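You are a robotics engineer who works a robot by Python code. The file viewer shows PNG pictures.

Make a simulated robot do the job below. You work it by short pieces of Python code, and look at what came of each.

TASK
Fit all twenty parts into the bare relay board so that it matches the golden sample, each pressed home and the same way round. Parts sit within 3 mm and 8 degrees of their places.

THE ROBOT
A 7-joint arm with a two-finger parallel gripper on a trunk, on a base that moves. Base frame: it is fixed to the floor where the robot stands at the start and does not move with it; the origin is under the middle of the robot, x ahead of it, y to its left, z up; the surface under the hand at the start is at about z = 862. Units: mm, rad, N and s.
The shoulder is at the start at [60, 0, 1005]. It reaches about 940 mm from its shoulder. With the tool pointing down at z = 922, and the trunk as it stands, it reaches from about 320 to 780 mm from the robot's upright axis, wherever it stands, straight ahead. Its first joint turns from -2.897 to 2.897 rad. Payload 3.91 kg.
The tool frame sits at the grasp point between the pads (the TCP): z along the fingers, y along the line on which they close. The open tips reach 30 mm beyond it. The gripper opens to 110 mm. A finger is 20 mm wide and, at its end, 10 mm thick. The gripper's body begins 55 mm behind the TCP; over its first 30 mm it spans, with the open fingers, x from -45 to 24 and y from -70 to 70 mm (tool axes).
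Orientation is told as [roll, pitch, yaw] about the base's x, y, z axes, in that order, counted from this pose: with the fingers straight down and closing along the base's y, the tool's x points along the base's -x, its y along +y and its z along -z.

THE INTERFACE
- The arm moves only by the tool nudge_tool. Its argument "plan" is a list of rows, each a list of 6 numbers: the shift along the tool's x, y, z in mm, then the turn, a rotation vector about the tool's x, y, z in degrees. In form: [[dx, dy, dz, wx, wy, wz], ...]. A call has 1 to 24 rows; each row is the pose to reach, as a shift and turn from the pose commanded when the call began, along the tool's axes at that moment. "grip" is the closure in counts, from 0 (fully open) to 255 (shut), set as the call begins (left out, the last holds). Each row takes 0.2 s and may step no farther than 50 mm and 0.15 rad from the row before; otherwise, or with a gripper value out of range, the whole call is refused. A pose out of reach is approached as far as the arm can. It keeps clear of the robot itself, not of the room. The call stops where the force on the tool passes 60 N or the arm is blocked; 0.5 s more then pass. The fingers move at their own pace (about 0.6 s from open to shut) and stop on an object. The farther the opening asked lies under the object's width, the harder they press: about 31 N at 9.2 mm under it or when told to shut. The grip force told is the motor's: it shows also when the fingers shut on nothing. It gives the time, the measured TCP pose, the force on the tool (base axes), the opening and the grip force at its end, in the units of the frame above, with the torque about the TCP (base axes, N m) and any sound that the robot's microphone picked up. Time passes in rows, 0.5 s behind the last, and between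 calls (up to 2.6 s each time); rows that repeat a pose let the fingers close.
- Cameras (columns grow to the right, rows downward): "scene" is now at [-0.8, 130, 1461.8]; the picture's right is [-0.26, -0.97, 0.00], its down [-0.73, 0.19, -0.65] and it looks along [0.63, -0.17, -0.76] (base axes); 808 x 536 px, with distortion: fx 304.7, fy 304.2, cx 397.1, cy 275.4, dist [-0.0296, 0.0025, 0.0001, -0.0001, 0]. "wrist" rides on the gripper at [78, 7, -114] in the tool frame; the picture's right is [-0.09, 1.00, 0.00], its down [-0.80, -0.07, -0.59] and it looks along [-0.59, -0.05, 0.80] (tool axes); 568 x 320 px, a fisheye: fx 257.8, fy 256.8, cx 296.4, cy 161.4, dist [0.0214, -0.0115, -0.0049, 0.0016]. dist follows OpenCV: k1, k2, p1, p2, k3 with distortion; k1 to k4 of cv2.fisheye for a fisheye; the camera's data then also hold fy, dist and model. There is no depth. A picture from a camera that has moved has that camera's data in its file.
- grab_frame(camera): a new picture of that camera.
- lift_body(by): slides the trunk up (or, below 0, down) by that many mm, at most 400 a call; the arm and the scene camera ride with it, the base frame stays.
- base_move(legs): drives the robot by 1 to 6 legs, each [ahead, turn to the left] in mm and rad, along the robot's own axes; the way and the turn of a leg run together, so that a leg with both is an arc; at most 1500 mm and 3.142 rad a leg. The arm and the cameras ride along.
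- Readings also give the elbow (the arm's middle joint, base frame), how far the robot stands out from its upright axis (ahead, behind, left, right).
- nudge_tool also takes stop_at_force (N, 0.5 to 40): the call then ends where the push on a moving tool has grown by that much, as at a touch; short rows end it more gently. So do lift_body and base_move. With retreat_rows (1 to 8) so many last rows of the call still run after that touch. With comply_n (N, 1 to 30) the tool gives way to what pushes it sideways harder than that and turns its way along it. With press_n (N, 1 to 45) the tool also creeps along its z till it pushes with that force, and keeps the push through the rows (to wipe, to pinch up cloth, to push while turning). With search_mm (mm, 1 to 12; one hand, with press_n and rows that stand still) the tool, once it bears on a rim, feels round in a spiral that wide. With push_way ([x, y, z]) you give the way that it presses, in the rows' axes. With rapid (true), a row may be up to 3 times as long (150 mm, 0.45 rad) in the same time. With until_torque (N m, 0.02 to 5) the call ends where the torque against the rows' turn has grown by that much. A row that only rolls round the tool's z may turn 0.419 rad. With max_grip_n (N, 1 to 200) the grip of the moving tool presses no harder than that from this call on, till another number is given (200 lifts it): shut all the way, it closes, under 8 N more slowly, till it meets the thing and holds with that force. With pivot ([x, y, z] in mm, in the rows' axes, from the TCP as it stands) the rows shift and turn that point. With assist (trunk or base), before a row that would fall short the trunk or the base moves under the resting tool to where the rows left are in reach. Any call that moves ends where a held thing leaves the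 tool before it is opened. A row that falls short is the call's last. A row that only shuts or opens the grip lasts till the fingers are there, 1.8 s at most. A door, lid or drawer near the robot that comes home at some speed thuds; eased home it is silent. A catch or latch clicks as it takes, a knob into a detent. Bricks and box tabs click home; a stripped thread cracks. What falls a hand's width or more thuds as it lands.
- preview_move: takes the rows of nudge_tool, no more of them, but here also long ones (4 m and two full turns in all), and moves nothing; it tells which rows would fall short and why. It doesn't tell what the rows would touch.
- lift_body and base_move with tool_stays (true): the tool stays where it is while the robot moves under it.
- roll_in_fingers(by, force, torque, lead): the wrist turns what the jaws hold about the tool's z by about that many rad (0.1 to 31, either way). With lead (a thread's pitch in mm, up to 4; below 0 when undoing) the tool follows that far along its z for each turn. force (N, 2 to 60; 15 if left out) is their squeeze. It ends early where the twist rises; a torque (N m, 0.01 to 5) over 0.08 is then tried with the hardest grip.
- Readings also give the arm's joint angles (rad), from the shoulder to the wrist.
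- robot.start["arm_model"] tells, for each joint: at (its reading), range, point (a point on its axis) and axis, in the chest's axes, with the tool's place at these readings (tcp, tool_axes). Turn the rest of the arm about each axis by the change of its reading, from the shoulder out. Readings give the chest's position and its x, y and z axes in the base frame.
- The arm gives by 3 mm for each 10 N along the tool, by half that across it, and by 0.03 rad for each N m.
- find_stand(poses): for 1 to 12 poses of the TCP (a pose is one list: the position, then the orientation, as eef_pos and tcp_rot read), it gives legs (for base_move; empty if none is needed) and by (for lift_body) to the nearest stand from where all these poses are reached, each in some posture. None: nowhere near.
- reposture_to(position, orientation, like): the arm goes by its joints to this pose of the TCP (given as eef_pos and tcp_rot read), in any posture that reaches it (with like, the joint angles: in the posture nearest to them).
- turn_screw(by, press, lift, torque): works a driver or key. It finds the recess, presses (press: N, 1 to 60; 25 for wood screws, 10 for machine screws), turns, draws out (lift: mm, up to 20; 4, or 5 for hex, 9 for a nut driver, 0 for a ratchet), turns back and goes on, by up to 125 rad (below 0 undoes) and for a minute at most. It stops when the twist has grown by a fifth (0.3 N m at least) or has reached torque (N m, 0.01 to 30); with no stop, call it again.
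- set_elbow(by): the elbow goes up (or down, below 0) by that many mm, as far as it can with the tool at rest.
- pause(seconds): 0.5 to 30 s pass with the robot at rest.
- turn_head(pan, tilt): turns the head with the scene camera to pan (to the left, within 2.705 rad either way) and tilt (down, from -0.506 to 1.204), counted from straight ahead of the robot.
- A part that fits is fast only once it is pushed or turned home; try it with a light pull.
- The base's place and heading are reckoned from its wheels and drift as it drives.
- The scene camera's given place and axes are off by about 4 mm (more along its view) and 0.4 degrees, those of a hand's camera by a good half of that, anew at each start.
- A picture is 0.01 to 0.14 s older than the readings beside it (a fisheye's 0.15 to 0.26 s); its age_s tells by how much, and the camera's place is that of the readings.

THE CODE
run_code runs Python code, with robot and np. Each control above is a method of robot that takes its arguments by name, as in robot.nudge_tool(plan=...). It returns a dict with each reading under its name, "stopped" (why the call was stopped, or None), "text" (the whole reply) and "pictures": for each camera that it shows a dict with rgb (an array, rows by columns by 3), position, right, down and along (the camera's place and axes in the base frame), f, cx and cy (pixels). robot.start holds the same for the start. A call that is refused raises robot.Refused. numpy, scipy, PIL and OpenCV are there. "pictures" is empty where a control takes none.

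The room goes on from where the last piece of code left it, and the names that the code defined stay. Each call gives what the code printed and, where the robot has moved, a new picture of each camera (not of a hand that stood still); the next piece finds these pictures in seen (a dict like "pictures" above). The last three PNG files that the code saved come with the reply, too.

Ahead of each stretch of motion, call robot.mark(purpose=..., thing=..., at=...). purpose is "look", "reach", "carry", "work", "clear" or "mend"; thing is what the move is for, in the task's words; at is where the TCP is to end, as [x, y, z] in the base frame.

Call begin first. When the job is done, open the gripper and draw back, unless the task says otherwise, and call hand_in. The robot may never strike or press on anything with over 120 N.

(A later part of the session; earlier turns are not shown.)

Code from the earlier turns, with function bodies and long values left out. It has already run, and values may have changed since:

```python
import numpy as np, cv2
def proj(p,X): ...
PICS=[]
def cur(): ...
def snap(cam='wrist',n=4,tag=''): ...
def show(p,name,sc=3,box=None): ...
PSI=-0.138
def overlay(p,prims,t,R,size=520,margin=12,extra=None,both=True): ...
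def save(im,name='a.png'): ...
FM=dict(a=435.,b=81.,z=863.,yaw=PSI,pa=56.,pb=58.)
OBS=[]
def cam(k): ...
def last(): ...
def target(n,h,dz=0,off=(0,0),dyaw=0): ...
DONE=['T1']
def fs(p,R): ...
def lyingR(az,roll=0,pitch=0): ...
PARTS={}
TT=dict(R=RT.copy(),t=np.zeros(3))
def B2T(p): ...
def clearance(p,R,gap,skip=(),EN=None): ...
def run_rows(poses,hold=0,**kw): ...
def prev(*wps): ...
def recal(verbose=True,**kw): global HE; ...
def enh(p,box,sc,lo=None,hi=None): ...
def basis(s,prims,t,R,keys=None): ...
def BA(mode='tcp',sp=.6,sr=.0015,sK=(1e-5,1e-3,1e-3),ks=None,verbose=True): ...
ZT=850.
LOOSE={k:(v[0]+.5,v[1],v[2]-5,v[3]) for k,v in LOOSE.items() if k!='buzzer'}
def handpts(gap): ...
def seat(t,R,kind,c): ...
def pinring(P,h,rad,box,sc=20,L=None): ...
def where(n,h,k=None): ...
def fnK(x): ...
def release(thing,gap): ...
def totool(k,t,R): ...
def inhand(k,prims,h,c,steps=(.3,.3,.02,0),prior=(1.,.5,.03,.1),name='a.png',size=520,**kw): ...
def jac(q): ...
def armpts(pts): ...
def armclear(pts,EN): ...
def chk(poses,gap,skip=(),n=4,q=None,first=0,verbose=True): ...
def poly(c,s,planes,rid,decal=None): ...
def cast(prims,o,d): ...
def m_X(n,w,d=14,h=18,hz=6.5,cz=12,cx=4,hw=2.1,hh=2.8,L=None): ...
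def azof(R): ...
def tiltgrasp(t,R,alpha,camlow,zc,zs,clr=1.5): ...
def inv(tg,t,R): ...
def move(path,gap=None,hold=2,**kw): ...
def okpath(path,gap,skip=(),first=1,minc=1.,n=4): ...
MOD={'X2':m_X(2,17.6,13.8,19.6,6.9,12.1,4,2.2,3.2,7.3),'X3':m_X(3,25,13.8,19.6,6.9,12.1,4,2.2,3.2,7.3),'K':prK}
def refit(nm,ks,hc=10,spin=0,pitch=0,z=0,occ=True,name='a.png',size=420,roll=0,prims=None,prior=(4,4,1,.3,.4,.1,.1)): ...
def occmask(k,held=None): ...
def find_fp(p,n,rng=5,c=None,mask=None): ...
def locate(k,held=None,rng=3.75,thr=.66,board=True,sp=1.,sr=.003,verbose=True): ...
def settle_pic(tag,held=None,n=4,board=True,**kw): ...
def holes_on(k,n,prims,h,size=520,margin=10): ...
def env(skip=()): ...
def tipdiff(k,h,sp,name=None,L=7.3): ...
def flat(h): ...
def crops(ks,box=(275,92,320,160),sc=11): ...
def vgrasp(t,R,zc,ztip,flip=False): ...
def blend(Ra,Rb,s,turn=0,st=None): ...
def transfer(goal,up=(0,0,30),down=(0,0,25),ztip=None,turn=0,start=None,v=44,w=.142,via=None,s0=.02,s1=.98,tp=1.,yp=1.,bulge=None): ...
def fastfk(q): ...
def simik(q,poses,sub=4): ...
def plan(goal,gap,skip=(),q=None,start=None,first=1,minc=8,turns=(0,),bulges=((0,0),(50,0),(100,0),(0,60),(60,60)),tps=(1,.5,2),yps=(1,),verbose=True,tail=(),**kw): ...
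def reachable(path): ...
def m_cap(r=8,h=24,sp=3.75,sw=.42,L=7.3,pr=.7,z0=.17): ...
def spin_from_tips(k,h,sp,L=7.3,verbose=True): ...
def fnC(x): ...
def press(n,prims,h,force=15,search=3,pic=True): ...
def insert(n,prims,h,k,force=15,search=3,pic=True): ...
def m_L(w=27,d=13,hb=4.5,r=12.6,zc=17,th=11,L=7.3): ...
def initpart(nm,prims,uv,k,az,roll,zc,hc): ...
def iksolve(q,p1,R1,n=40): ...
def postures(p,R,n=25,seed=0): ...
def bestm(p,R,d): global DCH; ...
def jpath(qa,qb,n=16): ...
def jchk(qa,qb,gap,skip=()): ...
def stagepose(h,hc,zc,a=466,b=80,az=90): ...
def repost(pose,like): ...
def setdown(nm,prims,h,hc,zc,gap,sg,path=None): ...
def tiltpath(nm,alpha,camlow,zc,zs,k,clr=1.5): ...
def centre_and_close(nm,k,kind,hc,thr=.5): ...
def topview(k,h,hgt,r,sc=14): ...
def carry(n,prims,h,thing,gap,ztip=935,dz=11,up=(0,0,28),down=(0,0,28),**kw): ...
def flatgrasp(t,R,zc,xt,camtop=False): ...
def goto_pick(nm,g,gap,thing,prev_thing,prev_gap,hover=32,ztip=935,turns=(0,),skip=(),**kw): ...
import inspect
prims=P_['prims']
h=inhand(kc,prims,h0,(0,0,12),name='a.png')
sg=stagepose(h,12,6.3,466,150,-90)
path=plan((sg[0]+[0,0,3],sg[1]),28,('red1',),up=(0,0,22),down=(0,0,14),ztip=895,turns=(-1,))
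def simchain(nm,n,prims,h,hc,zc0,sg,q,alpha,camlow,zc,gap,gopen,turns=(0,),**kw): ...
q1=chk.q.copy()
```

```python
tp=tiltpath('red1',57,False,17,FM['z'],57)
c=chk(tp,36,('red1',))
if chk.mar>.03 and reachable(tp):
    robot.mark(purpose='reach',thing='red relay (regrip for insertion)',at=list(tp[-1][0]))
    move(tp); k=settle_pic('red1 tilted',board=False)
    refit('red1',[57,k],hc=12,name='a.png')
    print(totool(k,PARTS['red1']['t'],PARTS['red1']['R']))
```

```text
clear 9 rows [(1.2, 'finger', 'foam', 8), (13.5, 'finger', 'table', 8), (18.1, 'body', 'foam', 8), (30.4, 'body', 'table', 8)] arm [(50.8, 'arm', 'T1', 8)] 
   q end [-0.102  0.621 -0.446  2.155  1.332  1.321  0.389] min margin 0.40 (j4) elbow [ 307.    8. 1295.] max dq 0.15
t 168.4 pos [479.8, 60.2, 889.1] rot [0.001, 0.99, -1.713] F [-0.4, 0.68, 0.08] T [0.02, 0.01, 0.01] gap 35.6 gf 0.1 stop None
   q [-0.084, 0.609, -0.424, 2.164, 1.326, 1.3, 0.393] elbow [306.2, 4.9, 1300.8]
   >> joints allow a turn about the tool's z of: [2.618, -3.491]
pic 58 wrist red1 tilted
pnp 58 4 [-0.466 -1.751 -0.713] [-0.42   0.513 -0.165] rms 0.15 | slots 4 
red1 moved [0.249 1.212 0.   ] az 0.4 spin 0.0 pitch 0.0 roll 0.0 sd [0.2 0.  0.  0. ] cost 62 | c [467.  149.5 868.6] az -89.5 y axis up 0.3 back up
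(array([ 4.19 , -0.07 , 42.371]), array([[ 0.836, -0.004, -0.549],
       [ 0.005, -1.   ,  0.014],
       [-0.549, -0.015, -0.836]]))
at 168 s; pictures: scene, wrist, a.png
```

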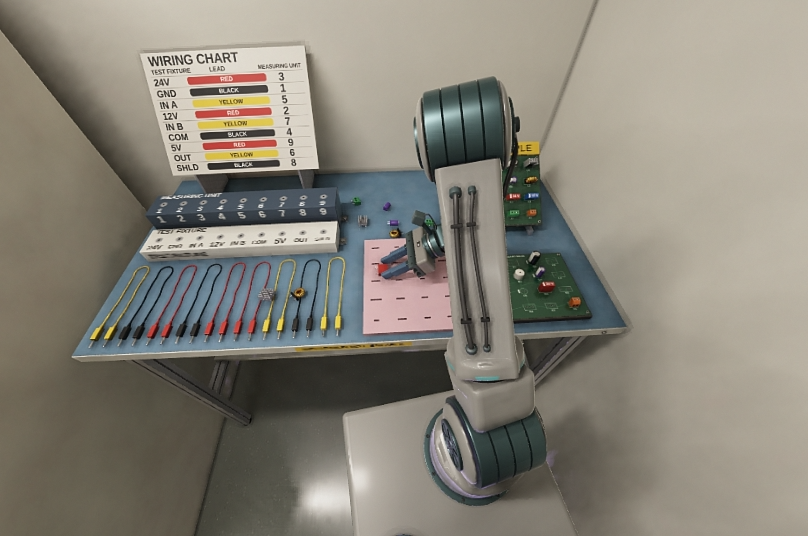

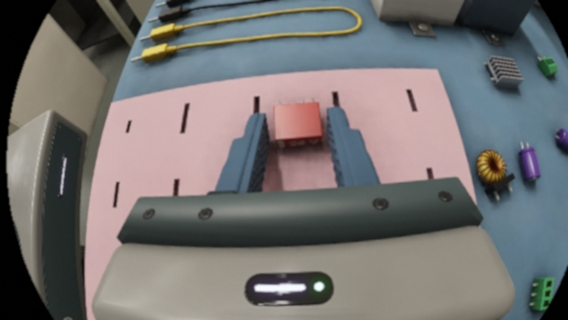

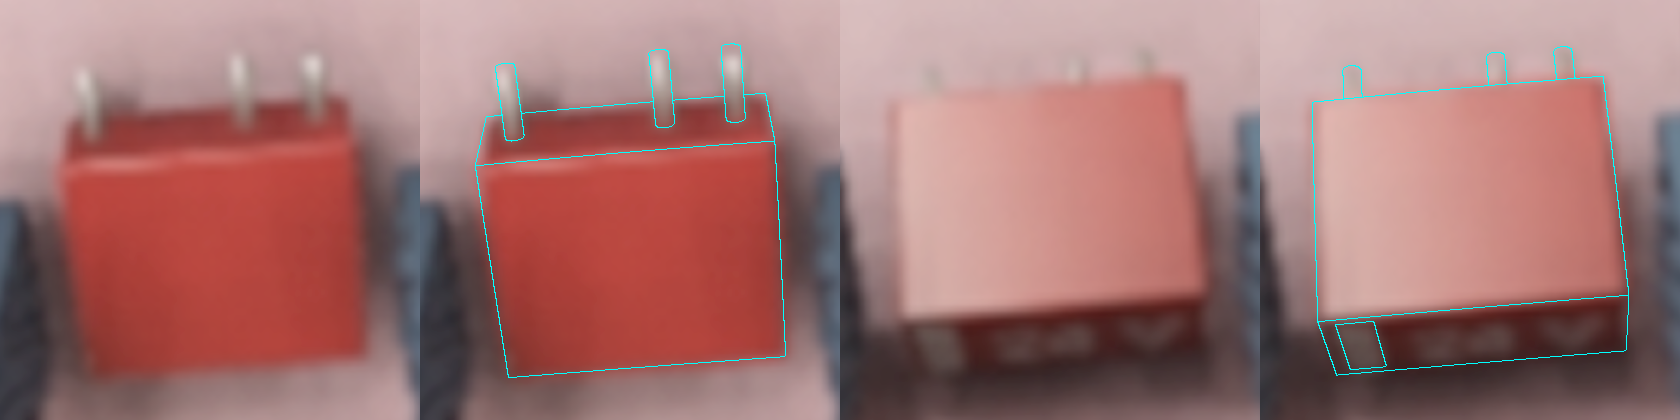

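```python
h0=centre_and_close('red1',k,'box',12); kc=last()
h=inhand(kc,prims,h0,(0,0,12),name='b.png',size=400)
k=carry('K2',prims,h,'red relay',28,turns=(-1,))
if k: 
    h=inhand(k,prims,h,(0,0,12),name='c.png',size=400); where('K2',h,k); save(holes_on(k,'K2',prims,h),'a.png')
```

```text
off centre 0.10
  closed: gap 28.0 F [-0.01, 0.08, -0.07]
pic 59 wrist red1 closed
in hand: dx -1.75 dz 2.01 pitch 0.7 spin 0.0 sd [0.136 0.227] [0.488 0.   ] cost 36 t [ 2.566 -0.    44.292]
seated clearance [(7.7, 'finger', 'board'), (16.8, 'finger', 'B1'), (39.2, 'body', 'C1')]
plan: turn -1 bulge (100, 0) tp 1 yp 1 score 3.8
clear 18 rows [(18.7, 'finger', 'board', 17), (24.8, 'finger', 'B1', 17), (27.3, 'finger', 'C1', 14), (35.2, 'finger', 'table', 17)] arm [(113.5, 'arm', 'T1', 1)] 
   q end [-0.351  0.829 -1.106  1.896  0.383  1.382  2.317] min margin 0.39 (j4) elbow [ 344.   68. 1250.] max dq 0.18
t 173.3 pos [383.0, -190.2, 911.8] rot [-0.005, -0.593, 3.007] F [0.15, 0.04, -0.73] T [-0.01, 0.01, 0.02] gap 28.0 gf 30.5 stop None
   q [-0.347, 0.843, -1.114, 1.892, 0.396, 1.381, 2.295] elbow [347.1, 70.1, 1246.6]
   >> joints allow a turn about the tool's z of: [1.396, -6.283]
pic 60 wrist K2 over holes
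pnp 60 14 [-0.523  0.507  1.82 ] [-1.602  3.466 -1.479] rms 0.23 | slots 10 L1(0.0,0.1) K1(0.0,-0.1) C5(-0.1,-0.3) K4(0.0,-0.2)
K2 base at [ 1.679 -1.722  8.964] pin tips [ 1.664 -1.706  1.364] rot deg [0.119 0.113 0.261]
in hand: dx -0.26 dz -0.61 pitch -1.2 spin 0.0 sd [0.211 0.299] [0.439 0.   ] cost 47 t [ 2.106 -0.    43.817]
K2 base at [ 1.564 -1.724  9.616] pin tips [ 1.393 -1.709  2.018] rot deg [0.116 1.289 0.263]
at 173 s; pictures: scene, wrist, b.png, c.png, a.png
```

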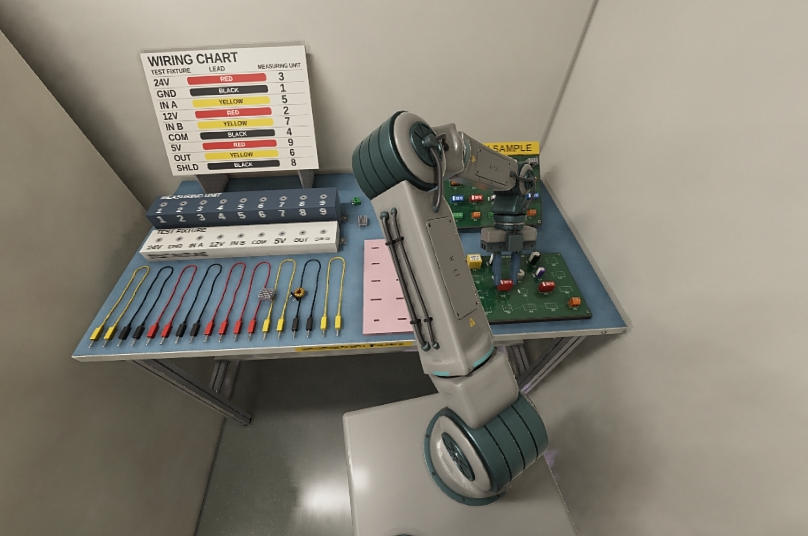

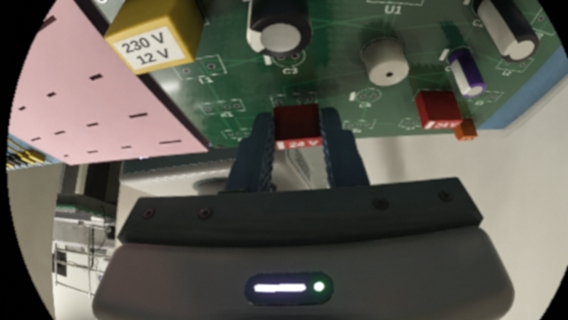

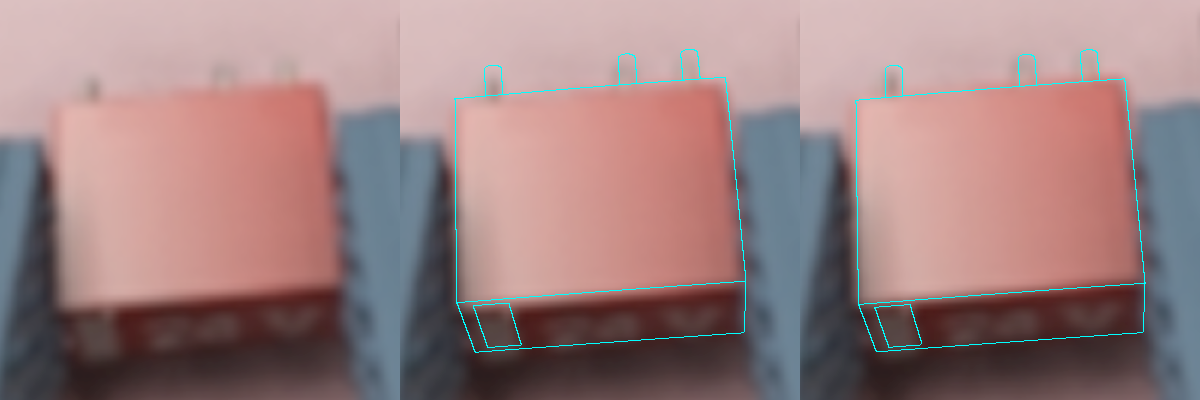

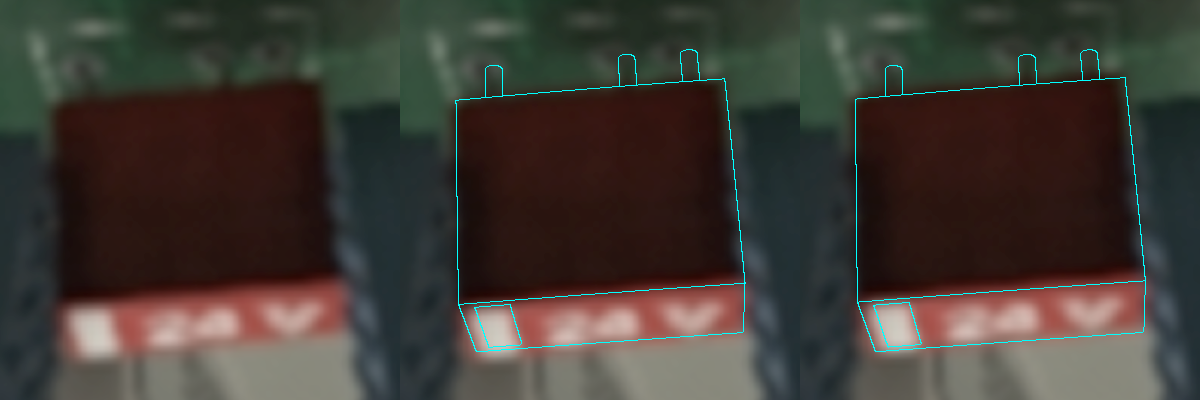

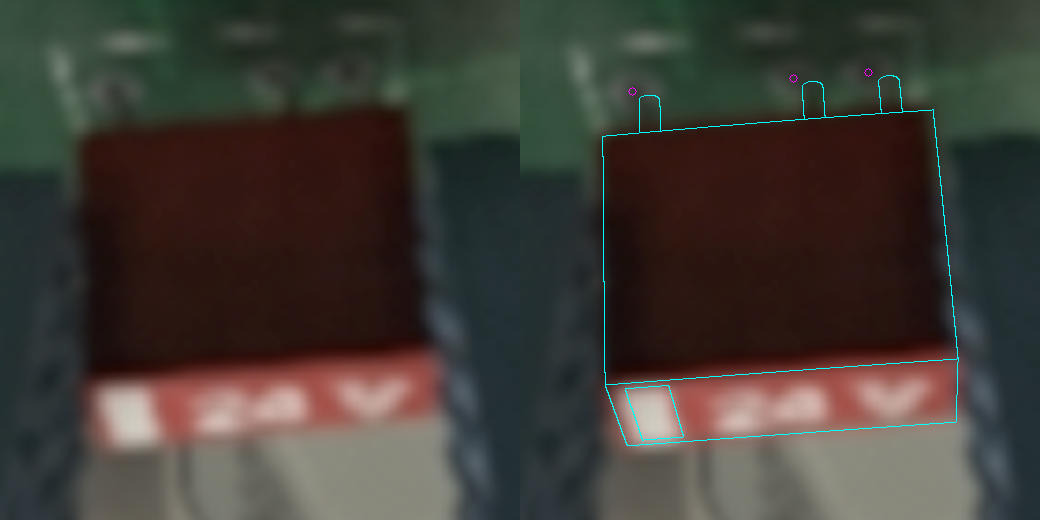

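```python
hm=((h[0]+h0[0])/2,h[1])
ok,h2,kk=insert('K2',prims,hm,k)
print(ok)
```

```text
K2 base at [ 2.832 -1.718  9.628] pin tips [ 2.661 -1.703  2.03 ] rot deg [0.116 1.289 0.263]
  lowered: [1.0, 0.7, 2.0] 
pic 61 wrist K2 touch
K2 base at [-0.925 -0.552  6.336] pin tips [-0.91  -0.532 -1.264] rot deg [ 0.146 -0.108 -0.123]
  press 3.0 s F [-0.25, 0.78, 7.96] gap 28.0 ['the tool went since the first touch: [0.9, 0.1, -5.7]', 'heard: snap'] stopped in row 5: it sank and bears again, or is held from two sides; the commanded pose is now the measured one
pic 62 wrist K2 pressed
K2 base at [-0.593 -0.921 -0.252] pin tips [-0.755 -0.949 -7.851] rot deg [-0.211  1.227 -0.165]
True
at 178 s; pictures: scene, wrist, a.png
```

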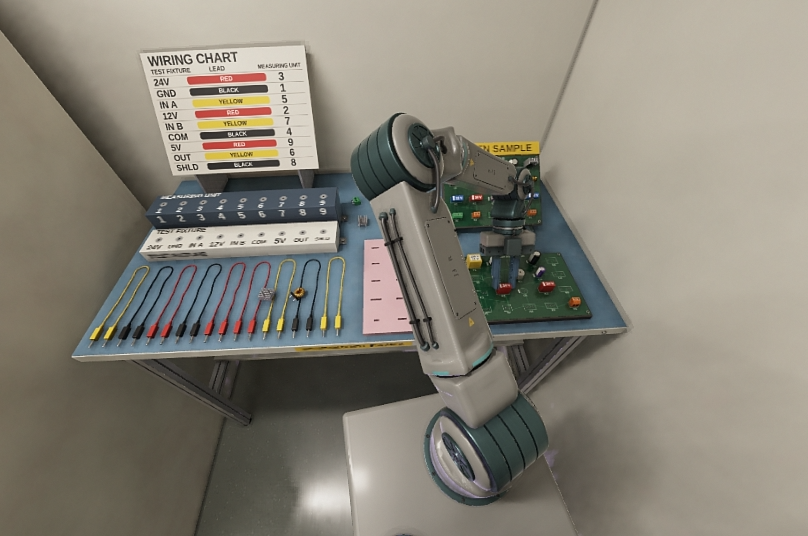

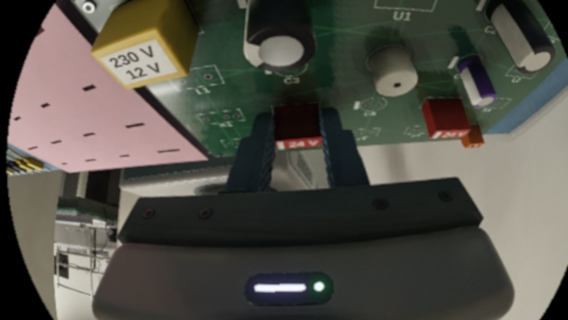

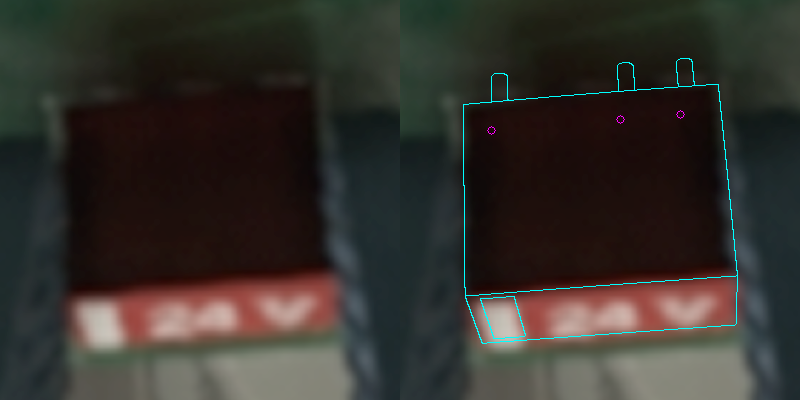

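```python
DONE.append('K2')
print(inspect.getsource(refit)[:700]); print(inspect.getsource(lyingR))
print(MOD['L'],MOD['U'])
for i,p in enumerate(PICS): print(i,p['cam'],p['tag'],end=' | ')
```

```text
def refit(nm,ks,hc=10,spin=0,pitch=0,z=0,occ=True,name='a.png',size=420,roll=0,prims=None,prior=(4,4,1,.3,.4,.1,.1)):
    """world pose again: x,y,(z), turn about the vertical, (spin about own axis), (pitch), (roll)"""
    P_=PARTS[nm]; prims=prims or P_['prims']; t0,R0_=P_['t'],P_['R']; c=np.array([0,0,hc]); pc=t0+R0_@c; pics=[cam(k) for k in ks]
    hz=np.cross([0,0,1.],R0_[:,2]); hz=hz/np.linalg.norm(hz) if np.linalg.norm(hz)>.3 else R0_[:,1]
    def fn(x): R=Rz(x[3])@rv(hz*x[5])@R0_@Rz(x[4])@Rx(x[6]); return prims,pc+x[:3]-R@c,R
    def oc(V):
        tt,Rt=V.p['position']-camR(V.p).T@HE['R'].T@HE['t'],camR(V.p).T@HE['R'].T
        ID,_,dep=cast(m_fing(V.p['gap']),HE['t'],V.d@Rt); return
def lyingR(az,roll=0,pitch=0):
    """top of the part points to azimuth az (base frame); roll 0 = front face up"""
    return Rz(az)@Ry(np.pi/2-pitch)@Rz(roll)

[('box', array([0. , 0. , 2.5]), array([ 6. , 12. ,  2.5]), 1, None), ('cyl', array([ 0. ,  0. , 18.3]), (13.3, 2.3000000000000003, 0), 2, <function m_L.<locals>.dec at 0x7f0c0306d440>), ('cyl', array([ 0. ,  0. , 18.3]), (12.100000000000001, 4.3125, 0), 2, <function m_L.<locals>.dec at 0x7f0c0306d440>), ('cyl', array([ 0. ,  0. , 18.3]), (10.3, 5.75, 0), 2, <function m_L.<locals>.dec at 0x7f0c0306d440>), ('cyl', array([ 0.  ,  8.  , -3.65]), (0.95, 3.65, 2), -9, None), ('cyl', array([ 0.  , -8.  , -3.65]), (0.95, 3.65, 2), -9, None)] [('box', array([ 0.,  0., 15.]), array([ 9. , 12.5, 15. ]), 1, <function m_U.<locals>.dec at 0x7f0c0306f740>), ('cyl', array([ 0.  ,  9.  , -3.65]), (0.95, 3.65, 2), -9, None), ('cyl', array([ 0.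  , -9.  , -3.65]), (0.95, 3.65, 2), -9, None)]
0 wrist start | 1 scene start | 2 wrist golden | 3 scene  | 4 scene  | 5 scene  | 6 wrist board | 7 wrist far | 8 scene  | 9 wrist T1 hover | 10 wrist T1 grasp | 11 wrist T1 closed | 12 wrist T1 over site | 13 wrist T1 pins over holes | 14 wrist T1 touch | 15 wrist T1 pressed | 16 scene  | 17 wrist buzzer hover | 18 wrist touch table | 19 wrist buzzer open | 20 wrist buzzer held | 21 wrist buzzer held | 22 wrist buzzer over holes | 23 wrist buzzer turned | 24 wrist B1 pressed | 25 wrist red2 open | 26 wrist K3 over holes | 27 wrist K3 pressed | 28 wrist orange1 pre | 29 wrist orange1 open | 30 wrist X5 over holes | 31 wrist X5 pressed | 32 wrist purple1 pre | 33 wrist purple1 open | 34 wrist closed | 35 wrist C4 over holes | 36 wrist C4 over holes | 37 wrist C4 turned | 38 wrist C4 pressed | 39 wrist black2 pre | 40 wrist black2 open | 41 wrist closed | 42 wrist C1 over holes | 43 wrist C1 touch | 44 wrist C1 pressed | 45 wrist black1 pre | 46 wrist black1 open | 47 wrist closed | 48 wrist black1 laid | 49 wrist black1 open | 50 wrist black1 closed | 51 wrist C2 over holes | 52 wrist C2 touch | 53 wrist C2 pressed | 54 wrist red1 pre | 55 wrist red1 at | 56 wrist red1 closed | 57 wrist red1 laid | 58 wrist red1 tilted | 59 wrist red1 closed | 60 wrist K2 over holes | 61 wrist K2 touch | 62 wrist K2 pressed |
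at 178 s; pictures: none, as the robot has not moved
```

```python
initpart('toroid2',MOD['L'],(389,131),54,-50,0,858,18.3)
i1=refit('toroid2',[54,55],hc=18.3,z=.3,pitch=.03,spin=.03,name=None,prior=(6,6,2,.4,.3,.2,.1))
i1=refit('toroid2',[54,55],hc=18.3,z=.3,pitch=.03,spin=.03,name=None,prior=(6,6,2,.4,.3,.2,.1))
initpart('hs2',MOD['U'],(495,116),54,-15,np.pi,862,15)
i2=refit('hs2',[54,55],hc=15,z=.3,pitch=.03,spin=.03,name=None,prior=(6,6,2,.4,.3,.2,.1))
i2=refit('hs2',[54,55],hc=15,z=.3,pitch=.03,spin=.03,name=None,prior=(6,6,2,.4,.3,.2,.1))
save(np.vstack([i1,i2]),'a.png')
```

```text
toroid2 moved [-0.798 -0.679 -0.941] az 3.0 spin -4.7 pitch 0.9 roll 0.0 sd [0.2 0.4 0.4 0. ] cost 80 | c [418.7 354.1 857.1] az -47.0 y axis up -4.7 front up
toroid2 moved [-0.155  0.009  0.104] az -0.1 spin 0.2 pitch 0.3 roll 0.0 sd [0.2 0.4 0.4 0. ] cost 81 | c [418.5 354.1 857.2] az -47.1 y axis up -4.6 front up
hs2 moved [-7.835 -5.308  3.1  ] az -0.4 spin -7.0 pitch 10.5 roll 0.0 sd [0.5 0.8 0.8 0. ] cost 136 | c [409.5 427.4 865.1] az -15.4 y axis up 6.9 back up
hs2 moved [-2.372 -1.218  2.452] az 1.5 spin 2.1 pitch -3.7 roll 0.0 sd [0.5 0.7 0.8 0. ] cost 141 | c [407.4 425.8 867.6] az -13.9 y axis up 4.9 back up
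at 178 s; pictures: a.png
```

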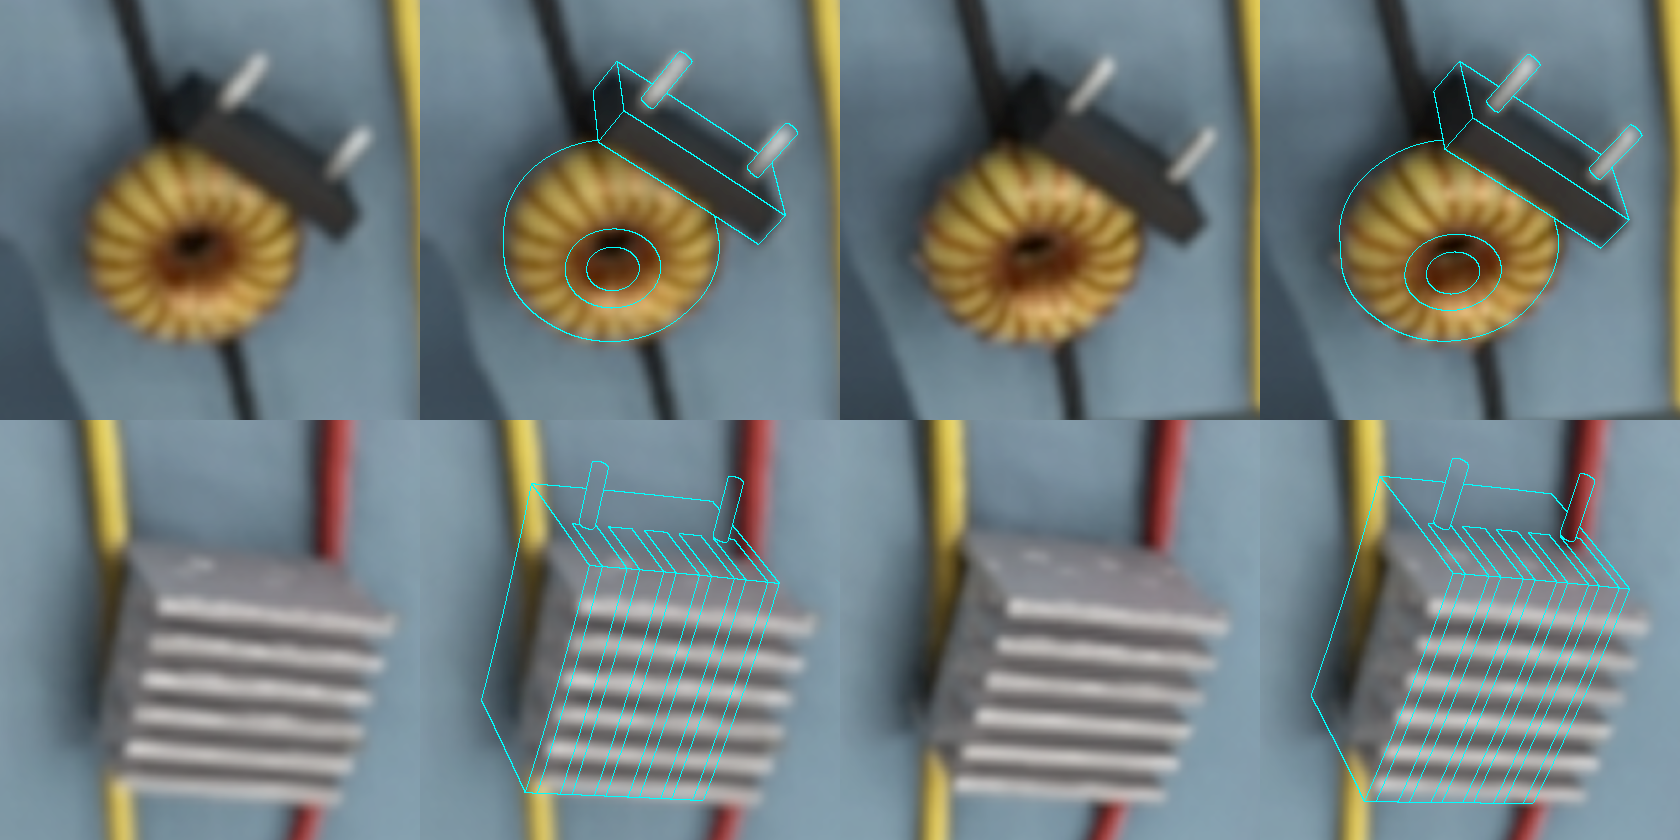

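```python
S=snap('scene',n=12,tag='leads')
a=enh(PICS[54],(455,80,535,150),8); b=enh(PICS[56],(478,92,558,162),8)
save(np.hstack([a,b]),'a.png')
c=enh(S,(245,275,315,315),14); save(c,'b.png')
d=enh(PICS[57],(505,15,568,85),8); e=enh(PICS[58],(475,40,538,110),8); save(np.hstack([d,e]),'c.png')
```

```text
pic 63 scene leads
at 178 s; pictures: a.png, b.png, c.png
```

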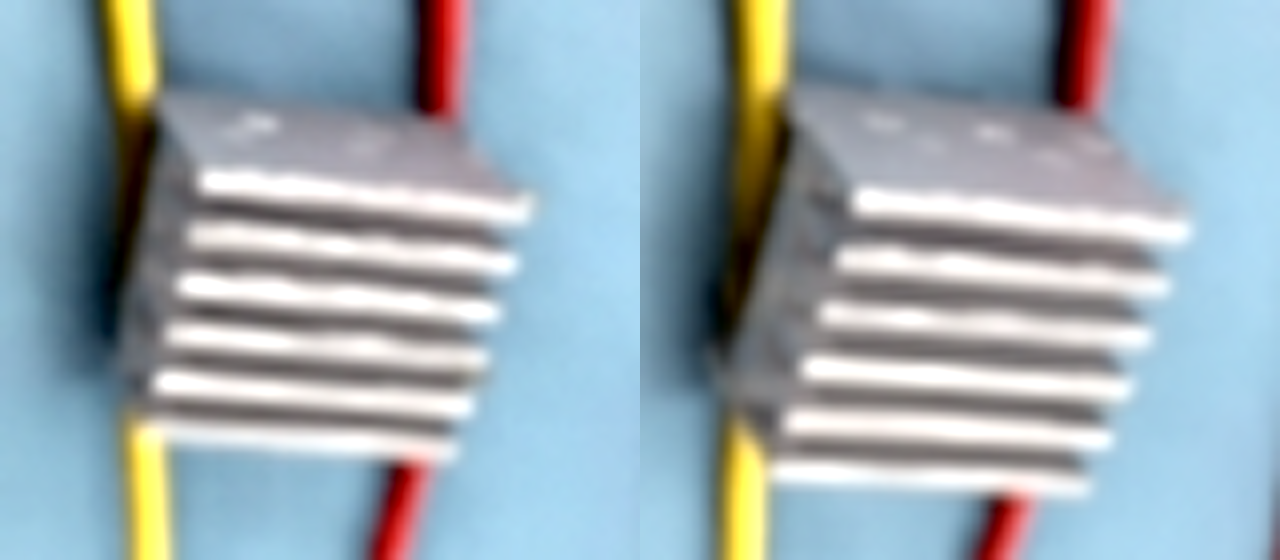

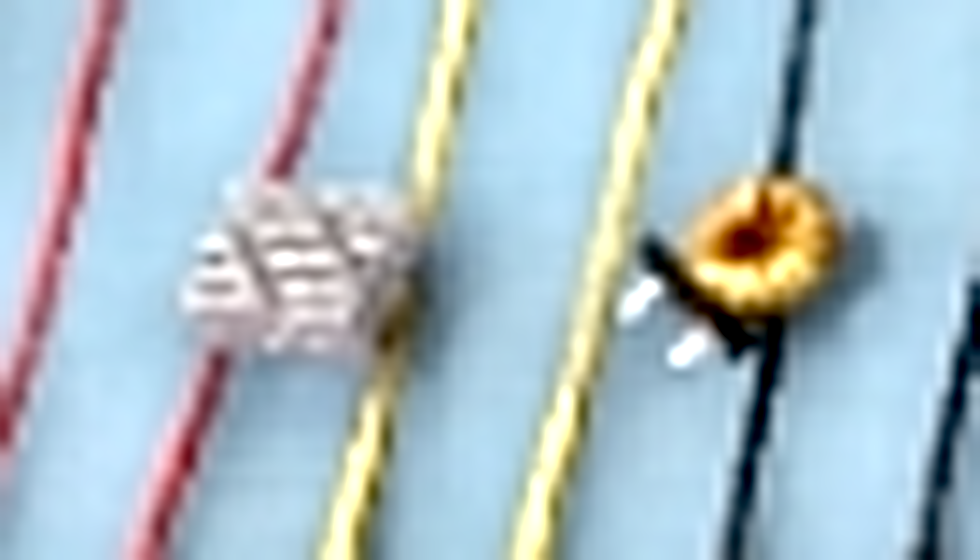

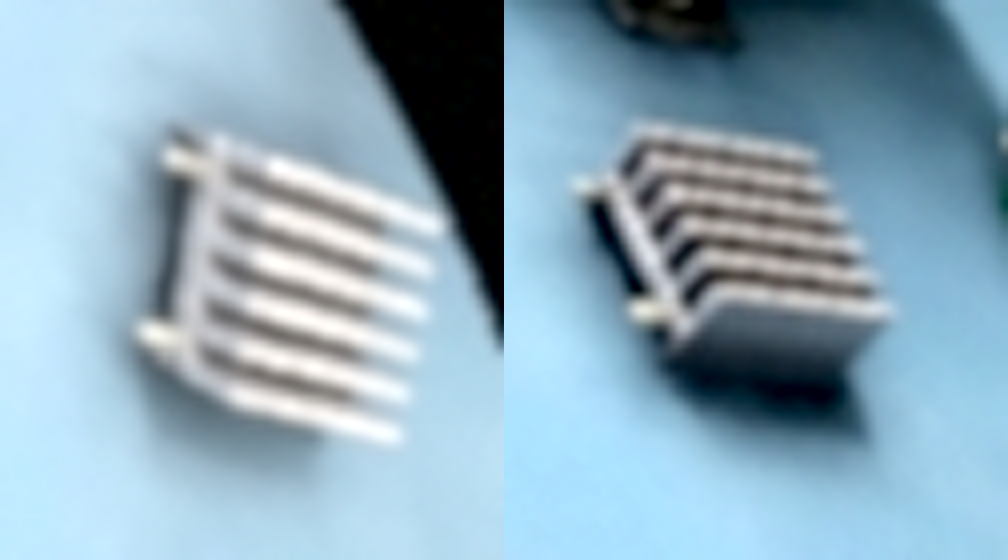

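```python
initpart('hs2',MOD['U'],(495,116),54,-100,np.pi,863,15)
for i in range(3): i2=refit('hs2',[54,55],hc=15,z=.3,pitch=.03,spin=.03,name=None,prior=(6,6,2,.4,.3,.2,.1))
i3=refit('hs1',[57,58],hc=15,z=.3,pitch=.03,spin=.03,name=None,prior=(4,4,2,.2,.2,.2,.1)) if False else np.hstack([overlay(cam(k),MOD['U'],PARTS['hs1']['t'],PARTS['hs1']['R'],size=420,margin=7) for k in (57,58)])
save(np.vstack([i2,i3]),'a.png')
```

```text
hs2 moved [-0.241 -3.306 -1.601] az -3.6 spin -2.2 pitch -2.9 roll 0.0 sd [0.2 0.2 0.3 0. ] cost 77 | c [416.2 430.  861.4] az -103.6 y axis up 2.1 back up
hs2 moved [-0.004 -0.007  0.005] az -0.0 spin 0.0 pitch 0.0 roll 0.0 sd [0.2 0.2 0.3 0. ] cost 78 | c [416.2 430.  861.4] az -103.6 y axis up 2.1 back up
hs2 moved [-0.058 -0.029  0.071] az -0.0 spin -0.0 pitch -0.0 roll 0.0 sd [0.2 0.2 0.3 0. ] cost 77 | c [416.2 430.  861.5] az -103.6 y axis up 2.2 back up
at 178 s; pictures: a.png
```

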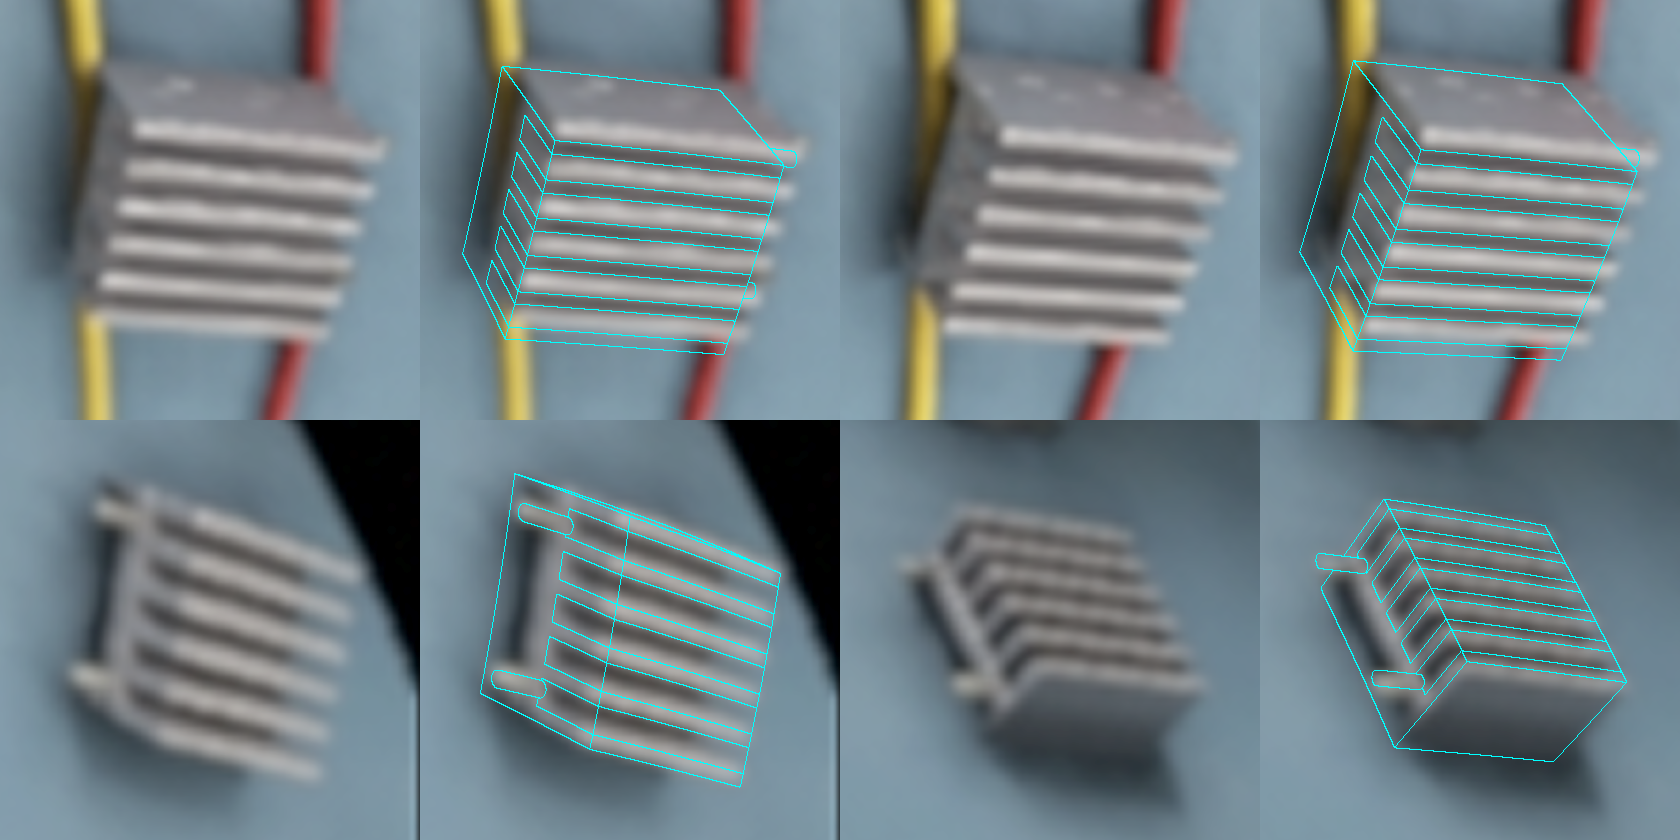

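```python
def ortho(k,box,z,sc=6):
    a0,a1,b0,b1=box; A=np.arange(a1,a0,-1/sc); B=np.arange(b1,b0,-1/sc)
    X=np.stack(np.broadcast_arrays(A[:,None],B[None,:],z),-1)@TT['R'].T+TT['t']
    uv=proj(cam(k),X).astype(np.float32); im=cv2.remap(PICS[k]['rgb'],uv[...,0],uv[...,1],cv2.INTER_CUBIC)
    return im,(lambda P:np.stack([(b1-P[...,1])*sc,(a1-P[...,0])*sc],-1))
def drawfing(im,f,g,gap,col=(255,0,255),ztop=12):
    for s in(1,-1):
        P=np.array([[x,s*(gap/2+y),z] for x,z in((10,30),(-10,30),(-10,30-ztop),(10,30-ztop)) for y in(0,10)])
        X=B2T(P@g[1].T+g[0]); hull=cv2.convexHull(f(X).astype(np.int32)); cv2.polylines(im,[hull],True,col,1)
        lo=X[np.argsort(X[:,2])[:2]]; q=f(lo).astype(int); cv2.line(im,tuple(q[0]),tuple(q[1]),(255,0,0),2)
t,R=PARTS['toroid2']['t'],PARTS['toroid2']['R']
im,f=ortho(55,(350,480,290,470),852)
for zc in (13,):
    g=tiltgrasp(t,R,57,False,zc,ZT,1.5); drawfing(im,f,g,34)
    print(inv(g,t+R@[0,0,18.3],R)[0], clearance(*g,34,('toroid2','leads'))[:5]); print(fs(*g))
    ps=postures(*g); print([(round(p[0],2),p[1].round(2),armclear(p[2],env(('leads',)))[0]) for p in ps[:4]])
save(im,'a.png')
```

```text
[-8.137  0.    22.472] [(1.5, 'finger', 'table'), (9.4, 'body', 'fixture'), (18.4, 'body', 'table'), (18.5, 'finger', 'hs2'), (34.9, 'body', 'foam')]
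legs: [] by: 0.0
[(np.float64(0.83), array([0.38, 1.05, 0.96, 1.74, 0.2 , 0.94, 1.19]), (43.1, 'arm', 'unit')), (np.float64(0.83), array([0.33, 1.  , 0.87, 1.74, 0.31, 0.96, 1.1 ]), (43.1, 'arm', 'unit')), (np.float64(0.83), array([0.22, 0.91, 0.69, 1.74, 0.5 , 1.01, 0.95]), (43.1, 'arm', 'unit')), (np.float64(0.83), array([0.09, 0.84, 0.5 , 1.74, 0.66, 1.08, 0.83]), (43.1, 'arm', 'unit'))]
at 178 s; pictures: scene, wrist, a.png
```

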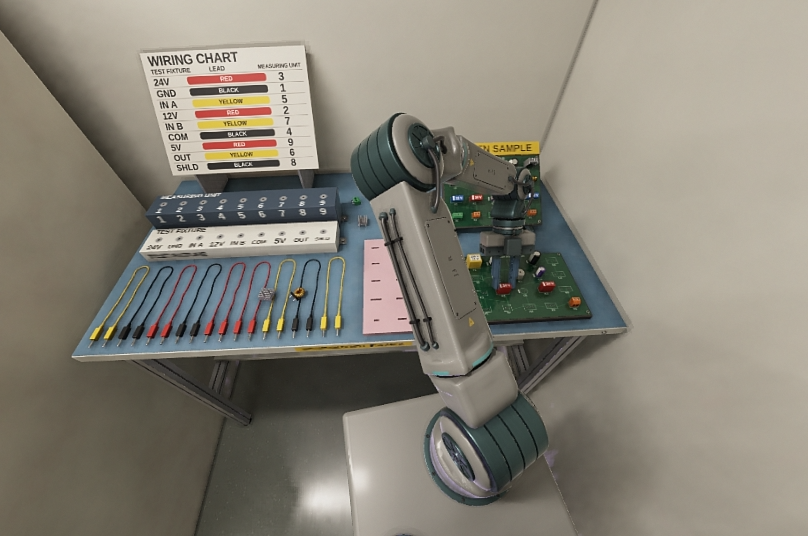

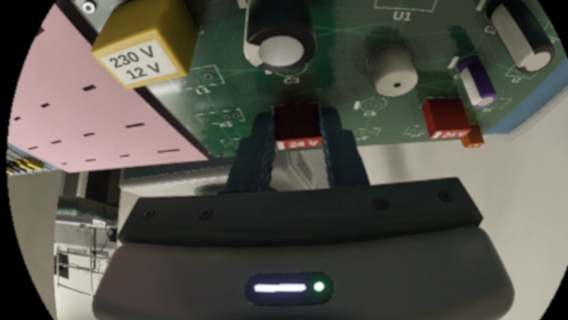

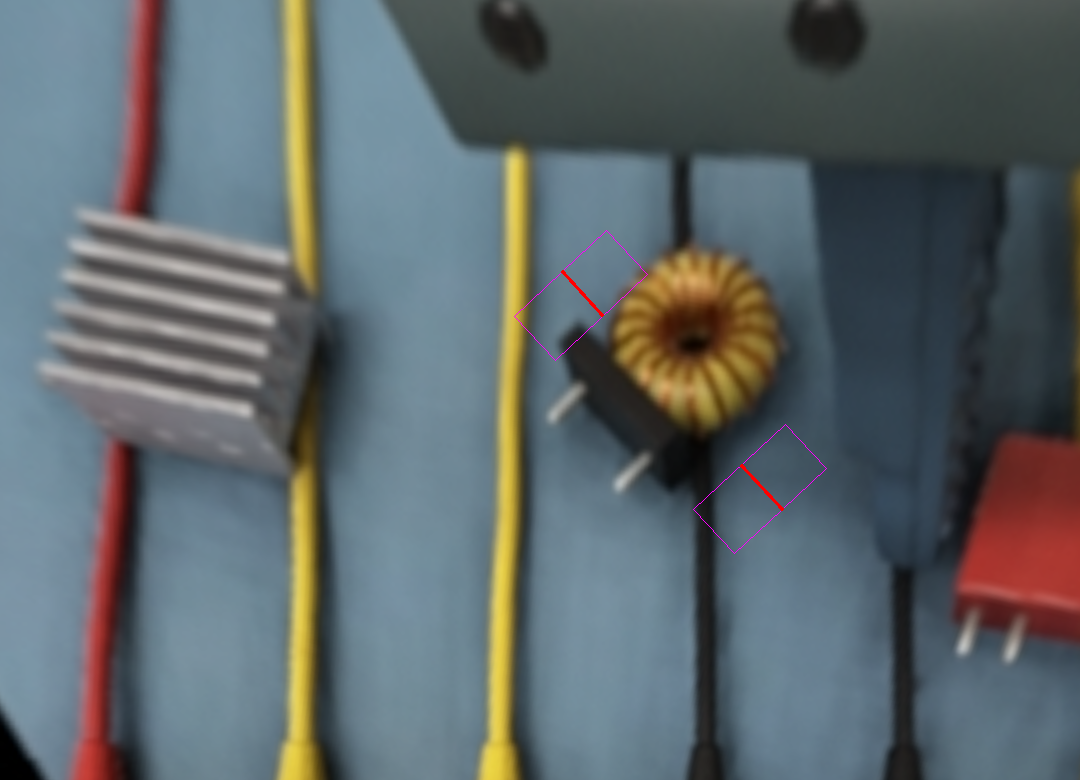

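```python
t,R=PARTS['toroid2']['t'],PARTS['toroid2']['R']
LOOSE['toroid2']=(417,357,866,20); LOOSE['hs2']=(416,430,872,21)
FL=np.diag([-1.,-1,1])
for al in (57,54):
    g=tiltgrasp(t,R,al,False,16,ZT,1.5); pre=(g[0]-g[1][:,2]*32,g[1])
    print('ALPHA',al,clearance(*g,34,('toroid2','leads'))[:3],clearance(*pre,34,('toroid2','leads'))[:3])
    p,Rc=cur()
    pa=plan(pre,36,('toroid2',),up=-Rc[:,2]*8+[0,0,28],down=(0,0,10),ztip=935,turns=(0,),tail=[g]); q1=simik(chk.q,[g])[-1][0]
    h=inv(g,t,R)
    for fl in (np.eye(3),FL):
        hh=flat((h[0],h[1]@fl)); tg=target('L2',hh,11); print(' lean az',np.rad2deg(np.arctan2(-tg[1][1,2],-tg[1][0,2])-PSI).round(),[c for c in clearance(*target('L2',hh,0),26) if c[2]!='table'][:3])
        plan(tg,26,('toroid2',),q=q1,start=g,up=(0,0,28),down=(0,0,28),ztip=935,turns=(1,-1),tail=[target('L2',hh,0)])
```

```text
ALPHA 57 [(1.5, 'finger', 'table'), (7.6, 'body', 'fixture'), (18.4, 'body', 'table')] [(1.0, 'body', 'fixture'), (18.9, 'finger', 'table'), (33.1, 'body', 'foam')]
plan: turn 0 bulge (100, 0) tp 1 yp 1 score 18.3
clear 22 rows [(1.0, 'body', 'fixture', 21), (9.9, 'finger', 'leads', 21), (18.9, 'finger', 'table', 21), (26.9, 'body', 'leads', 21)] arm [(45.5, 'arm', 'unit', 21)] 
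   q end [-0.388  0.777 -0.237  1.699  1.035  1.454  0.565] min margin 0.55 (j6) elbow [ 335.  102. 1250.] max dq 0.14
 lean az 180.0 [(4.9, 'finger', 'board'), (14.0, 'finger', 'K3'), (16.9, 'finger', 'C4')]
plan: turn 1 bulge (100, 0) tp 1 yp 1 score 5.2
clear 18 rows [(15.9, 'finger', 'board', 17), (19.4, 'finger', 'K3', 17), (20.7, 'finger', 'C4', 17), (25.0, 'finger', 'C2', 14)] arm [(56.1, 'arm', 'rightwall', 17)] 
   q end [ 0.748  0.33  -0.34   2.251  1.312  0.588 -2.05 ] min margin 0.31 (j4) elbow [ 167. -116. 1353.] max dq 0.41
 lean az -0.0 [(4.9, 'finger', 'board'), (11.5, 'finger', 'C2'), (17.0, 'finger', 'C4')]
plan: turn -1 bulge (100, 0) tp 1 yp 1 score 4.5
clear 22 rows [(15.0, 'finger', 'C2', 21), (15.9, 'finger', 'board', 21), (20.7, 'finger', 'C4', 21), (28.4, 'body', 'fixture', 1)] arm [(54.5, 'arm', 'rightwall', 21)] 
   q end [ 0.045  1.038 -1.107  1.497  0.422  1.495  2.104] min margin 0.51 (j6) elbow [ 394.  -49. 1184.] max dq 0.12
ALPHA 54 [(1.5, 'finger', 'table'), (10.5, 'body', 'fixture'), (23.1, 'body', 'table')] [(6.2, 'body', 'fixture'), (20.3, 'finger', 'table'), (38.6, 'body', 'foam')]
plan: turn 0 bulge (100, 0) tp 1 yp 1 score 7.9
clear 22 rows [(6.2, 'body', 'fixture', 21), (11.3, 'finger', 'leads', 21), (20.3, 'finger', 'table', 21), (27.8, 'finger', 'C1', 2)] arm [(51.0, 'arm', 'unit', 21)] 
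   q end [-0.411  0.752 -0.248  1.711  1.014  1.414  0.585] min margin 0.59 (j4) elbow [ 327.  105. 1258.] max dq 0.14
 lean az 180.0 [(4.0, 'finger', 'board'), (12.6, 'finger', 'K3'), (16.7, 'finger', 'C4')]
plan: turn 1 bulge (100, 0) tp 1 yp 1 score 5.5
clear 18 rows [(15.0, 'finger', 'board', 17), (18.3, 'finger', 'K3', 17), (20.7, 'finger', 'C4', 17), (24.4, 'finger', 'C2', 14)] arm [(56.1, 'arm', 'rightwall', 17)] 
   q end [ 0.767  0.337 -0.341  2.274  1.426  0.62  -2.175] min margin 0.29 (j4) elbow [ 166. -120. 1352.] max dq 0.45
 lean az -0.0 [(4.0, 'finger', 'board'), (11.0, 'finger', 'C2'), (14.0, 'cam', 'gX5')]
plan: turn -1 bulge (100, 0) tp 1 yp 1 score 4.5
clear 22 rows [(14.1, 'finger', 'C2', 21), (15.0, 'finger', 'board', 21), (20.7, 'finger', 'C4', 21), (22.2, 'cam', 'gX5', 21)] arm [(54.5, 'arm', 'rightwall', 21)] 
   q end [ 0.053  1.065 -1.102  1.463  0.397  1.535  2.115] min margin 0.47 (j6) elbow [ 399.  -52. 1174.] max dq 0.11
at 178 s; pictures: none, as the robot has not moved
```

```python
g=tiltgrasp(t,R,55,False,16,ZT,1.5); pre=(g[0]+[0,0,24],g[1]); p,Rc=cur()
pa=plan(pre,36,('toroid2',),up=-Rc[:,2]*8+[0,0,28],down=(0,0,10),ztip=935,turns=(0,),tail=[g]); q1=simik(chk.q,[g])[-1][0]
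hh=flat(inv(g,t,R)); tg=target('L2',hh,11)
pb=plan(tg,26,('toroid2',),q=q1,start=g,up=(0,0,28),down=(0,0,28),ztip=935,turns=(1,),tail=[target('L2',hh,0)])
for s in simik(q1,pb): print(s[0].round(2))
q2=chk.q
t2,R2=PARTS['hs2']['t'],PARTS['hs2']['R']
g2=tiltgrasp(t2,R2,52,True,20,ZT,5); print(clearance(*g2,32,('hs2','leads','toroid2'))[:4], inv(g2,t2,R2)[0])
pc=plan((g2[0]+[0,0,28],g2[1]),36,('hs2','toroid2'),q=q2,start=target('L2',hh,0),up=(0,0,35),down=(0,0,10),ztip=935,turns=(0,),tail=[g2]); q3=simik(chk.q,[g2])[-1][0]
h2=flat(inv(g2,t2,R2))
for n in('U1','U2'):
    print(n,[c for c in clearance(*target(n,h2,0),25) if c[2]!='table'][:4])
    pd=plan(target(n,h2,11),25,('hs2','toroid2'),q=q3,start=g2,up=(0,0,28),down=(0,0,28),ztip=945,turns=(0,),tail=[target(n,h2,0)])
```

```text
plan: turn 0 bulge (100, 0) tp 1 yp 1 score 4.3
clear 22 rows [(16.5, 'finger', 'leads', 21), (21.0, 'body', 'fixture', 21), (25.5, 'finger', 'table', 21), (29.4, 'finger', 'C1', 2)] arm [(55.7, 'arm', 'unit', 21)] 
   q end [-0.457  0.733 -0.25   1.743  1.052  1.403  0.592] min margin 0.56 (j4) elbow [ 317.  115. 1263.] max dq 0.14
plan: turn 1 bulge (100, 0) tp 1 yp 1 score 5.3
clear 18 rows [(15.3, 'finger', 'board', 17), (18.6, 'finger', 'K3', 17), (20.7, 'finger', 'C4', 17), (24.6, 'finger', 'C2', 14)] arm [(56.1, 'arm', 'rightwall', 17)] 
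   q end [ 0.745  0.336 -0.359  2.266  1.393  0.614 -2.136] min margin 0.30 (j4) elbow [ 168. -118. 1352.] max dq 0.43
[-0.47  0.72 -0.26  1.74  1.03  1.39  0.6 ]
[-0.46  0.69 -0.31  1.7   0.92  1.43  0.61]
[-0.44  0.66 -0.36  1.66  0.82  1.46  0.6 ]
[-0.42  0.63 -0.4   1.63  0.72  1.47  0.56]
[-0.41  0.61 -0.44  1.62  0.62  1.46  0.5 ]
[-0.39  0.58 -0.48  1.63  0.53  1.41  0.43]
[-0.37  0.55 -0.52  1.67  0.45  1.34  0.34]
[-0.35  0.5  -0.56  1.73  0.38  1.24  0.24]
[-0.33  0.45 -0.59  1.8   0.32  1.12  0.15]
[-0.29  0.4  -0.61  1.88  0.28  0.99  0.04]
[-0.24  0.34 -0.63  1.96  0.26  0.85 -0.09]
[-0.16  0.28 -0.64  2.04  0.27  0.72 -0.26]
[-0.04  0.24 -0.62  2.12  0.35  0.6  -0.48]
[ 0.14  0.21 -0.56  2.18  0.52  0.5  -0.81]
[ 0.36  0.21 -0.46  2.22  0.8   0.47 -1.24]
[ 0.57  0.23 -0.41  2.24  1.06  0.52 -1.66]
[ 0.71  0.29 -0.38  2.25  1.28  0.6  -2.  ]
[ 0.74  0.34 -0.36  2.27  1.39  0.61 -2.14]
[(5.0, 'finger', 'table'), (16.6, 'cam', 'table'), (46.3, 'body', 'table'), (47.9, 'cam', 'foam')] [-6.816 -0.    42.212]
plan: turn 0 bulge (100, 0) tp 1 yp 1 score 3.5
clear 19 rows [(19.1, 'finger', 'C2', 2), (20.0, 'finger', 'C4', 1), (24.0, 'finger', 'leads', 18), (25.2, 'finger', 'C1', 3)] arm [(75.9, 'arm', 'rightwall', 1)] 
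   q end [-0.246  0.479  0.323  2.206  2.123  0.475 -2.737] min margin 0.20 (j4) elbow [ 258.   62. 1326.] max dq 0.09
U1 [(8.1, 'finger', 'board'), (12.1, 'finger', 'C2'), (12.2, 'finger', 'C1'), (27.6, 'finger', 'B1')]
plan: turn 0 bulge (100, 0) tp 2 yp 1 score 4.6
clear 19 rows [(17.3, 'finger', 'C1', 18), (17.3, 'finger', 'C2', 18), (19.1, 'finger', 'board', 18), (31.2, 'finger', 'B1', 18)] arm [(55.0, 'arm', 'gC2', 18)] 
   q end [ 0.137  0.786 -0.533  1.5    0.091  1.495 -0.528] min margin 0.27 (j7) elbow [ 347.  -59. 1251.] max dq 0.31
U2 [(8.1, 'finger', 'board'), (12.2, 'finger', 'C2'), (37.0, 'finger', 'C4'), (38.6, 'body', 'gX4')]
plan: turn 0 bulge (50, 0) tp 2 yp 1 score 4.8
clear 20 rows [(17.3, 'finger', 'C2', 19), (19.1, 'finger', 'board', 19), (35.7, 'finger', 'table', 19), (37.6, 'finger', 'C4', 19)] arm [(53.9, 'arm', 'gL2', 19)] 
   q end [ 0.386  0.868 -0.439  1.297 -0.014  1.543 -0.622] min margin 0.20 (j4) elbow [ 343. -133. 1225.] max dq 0.26
at 178 s; pictures: none, as the robot has not moved
```

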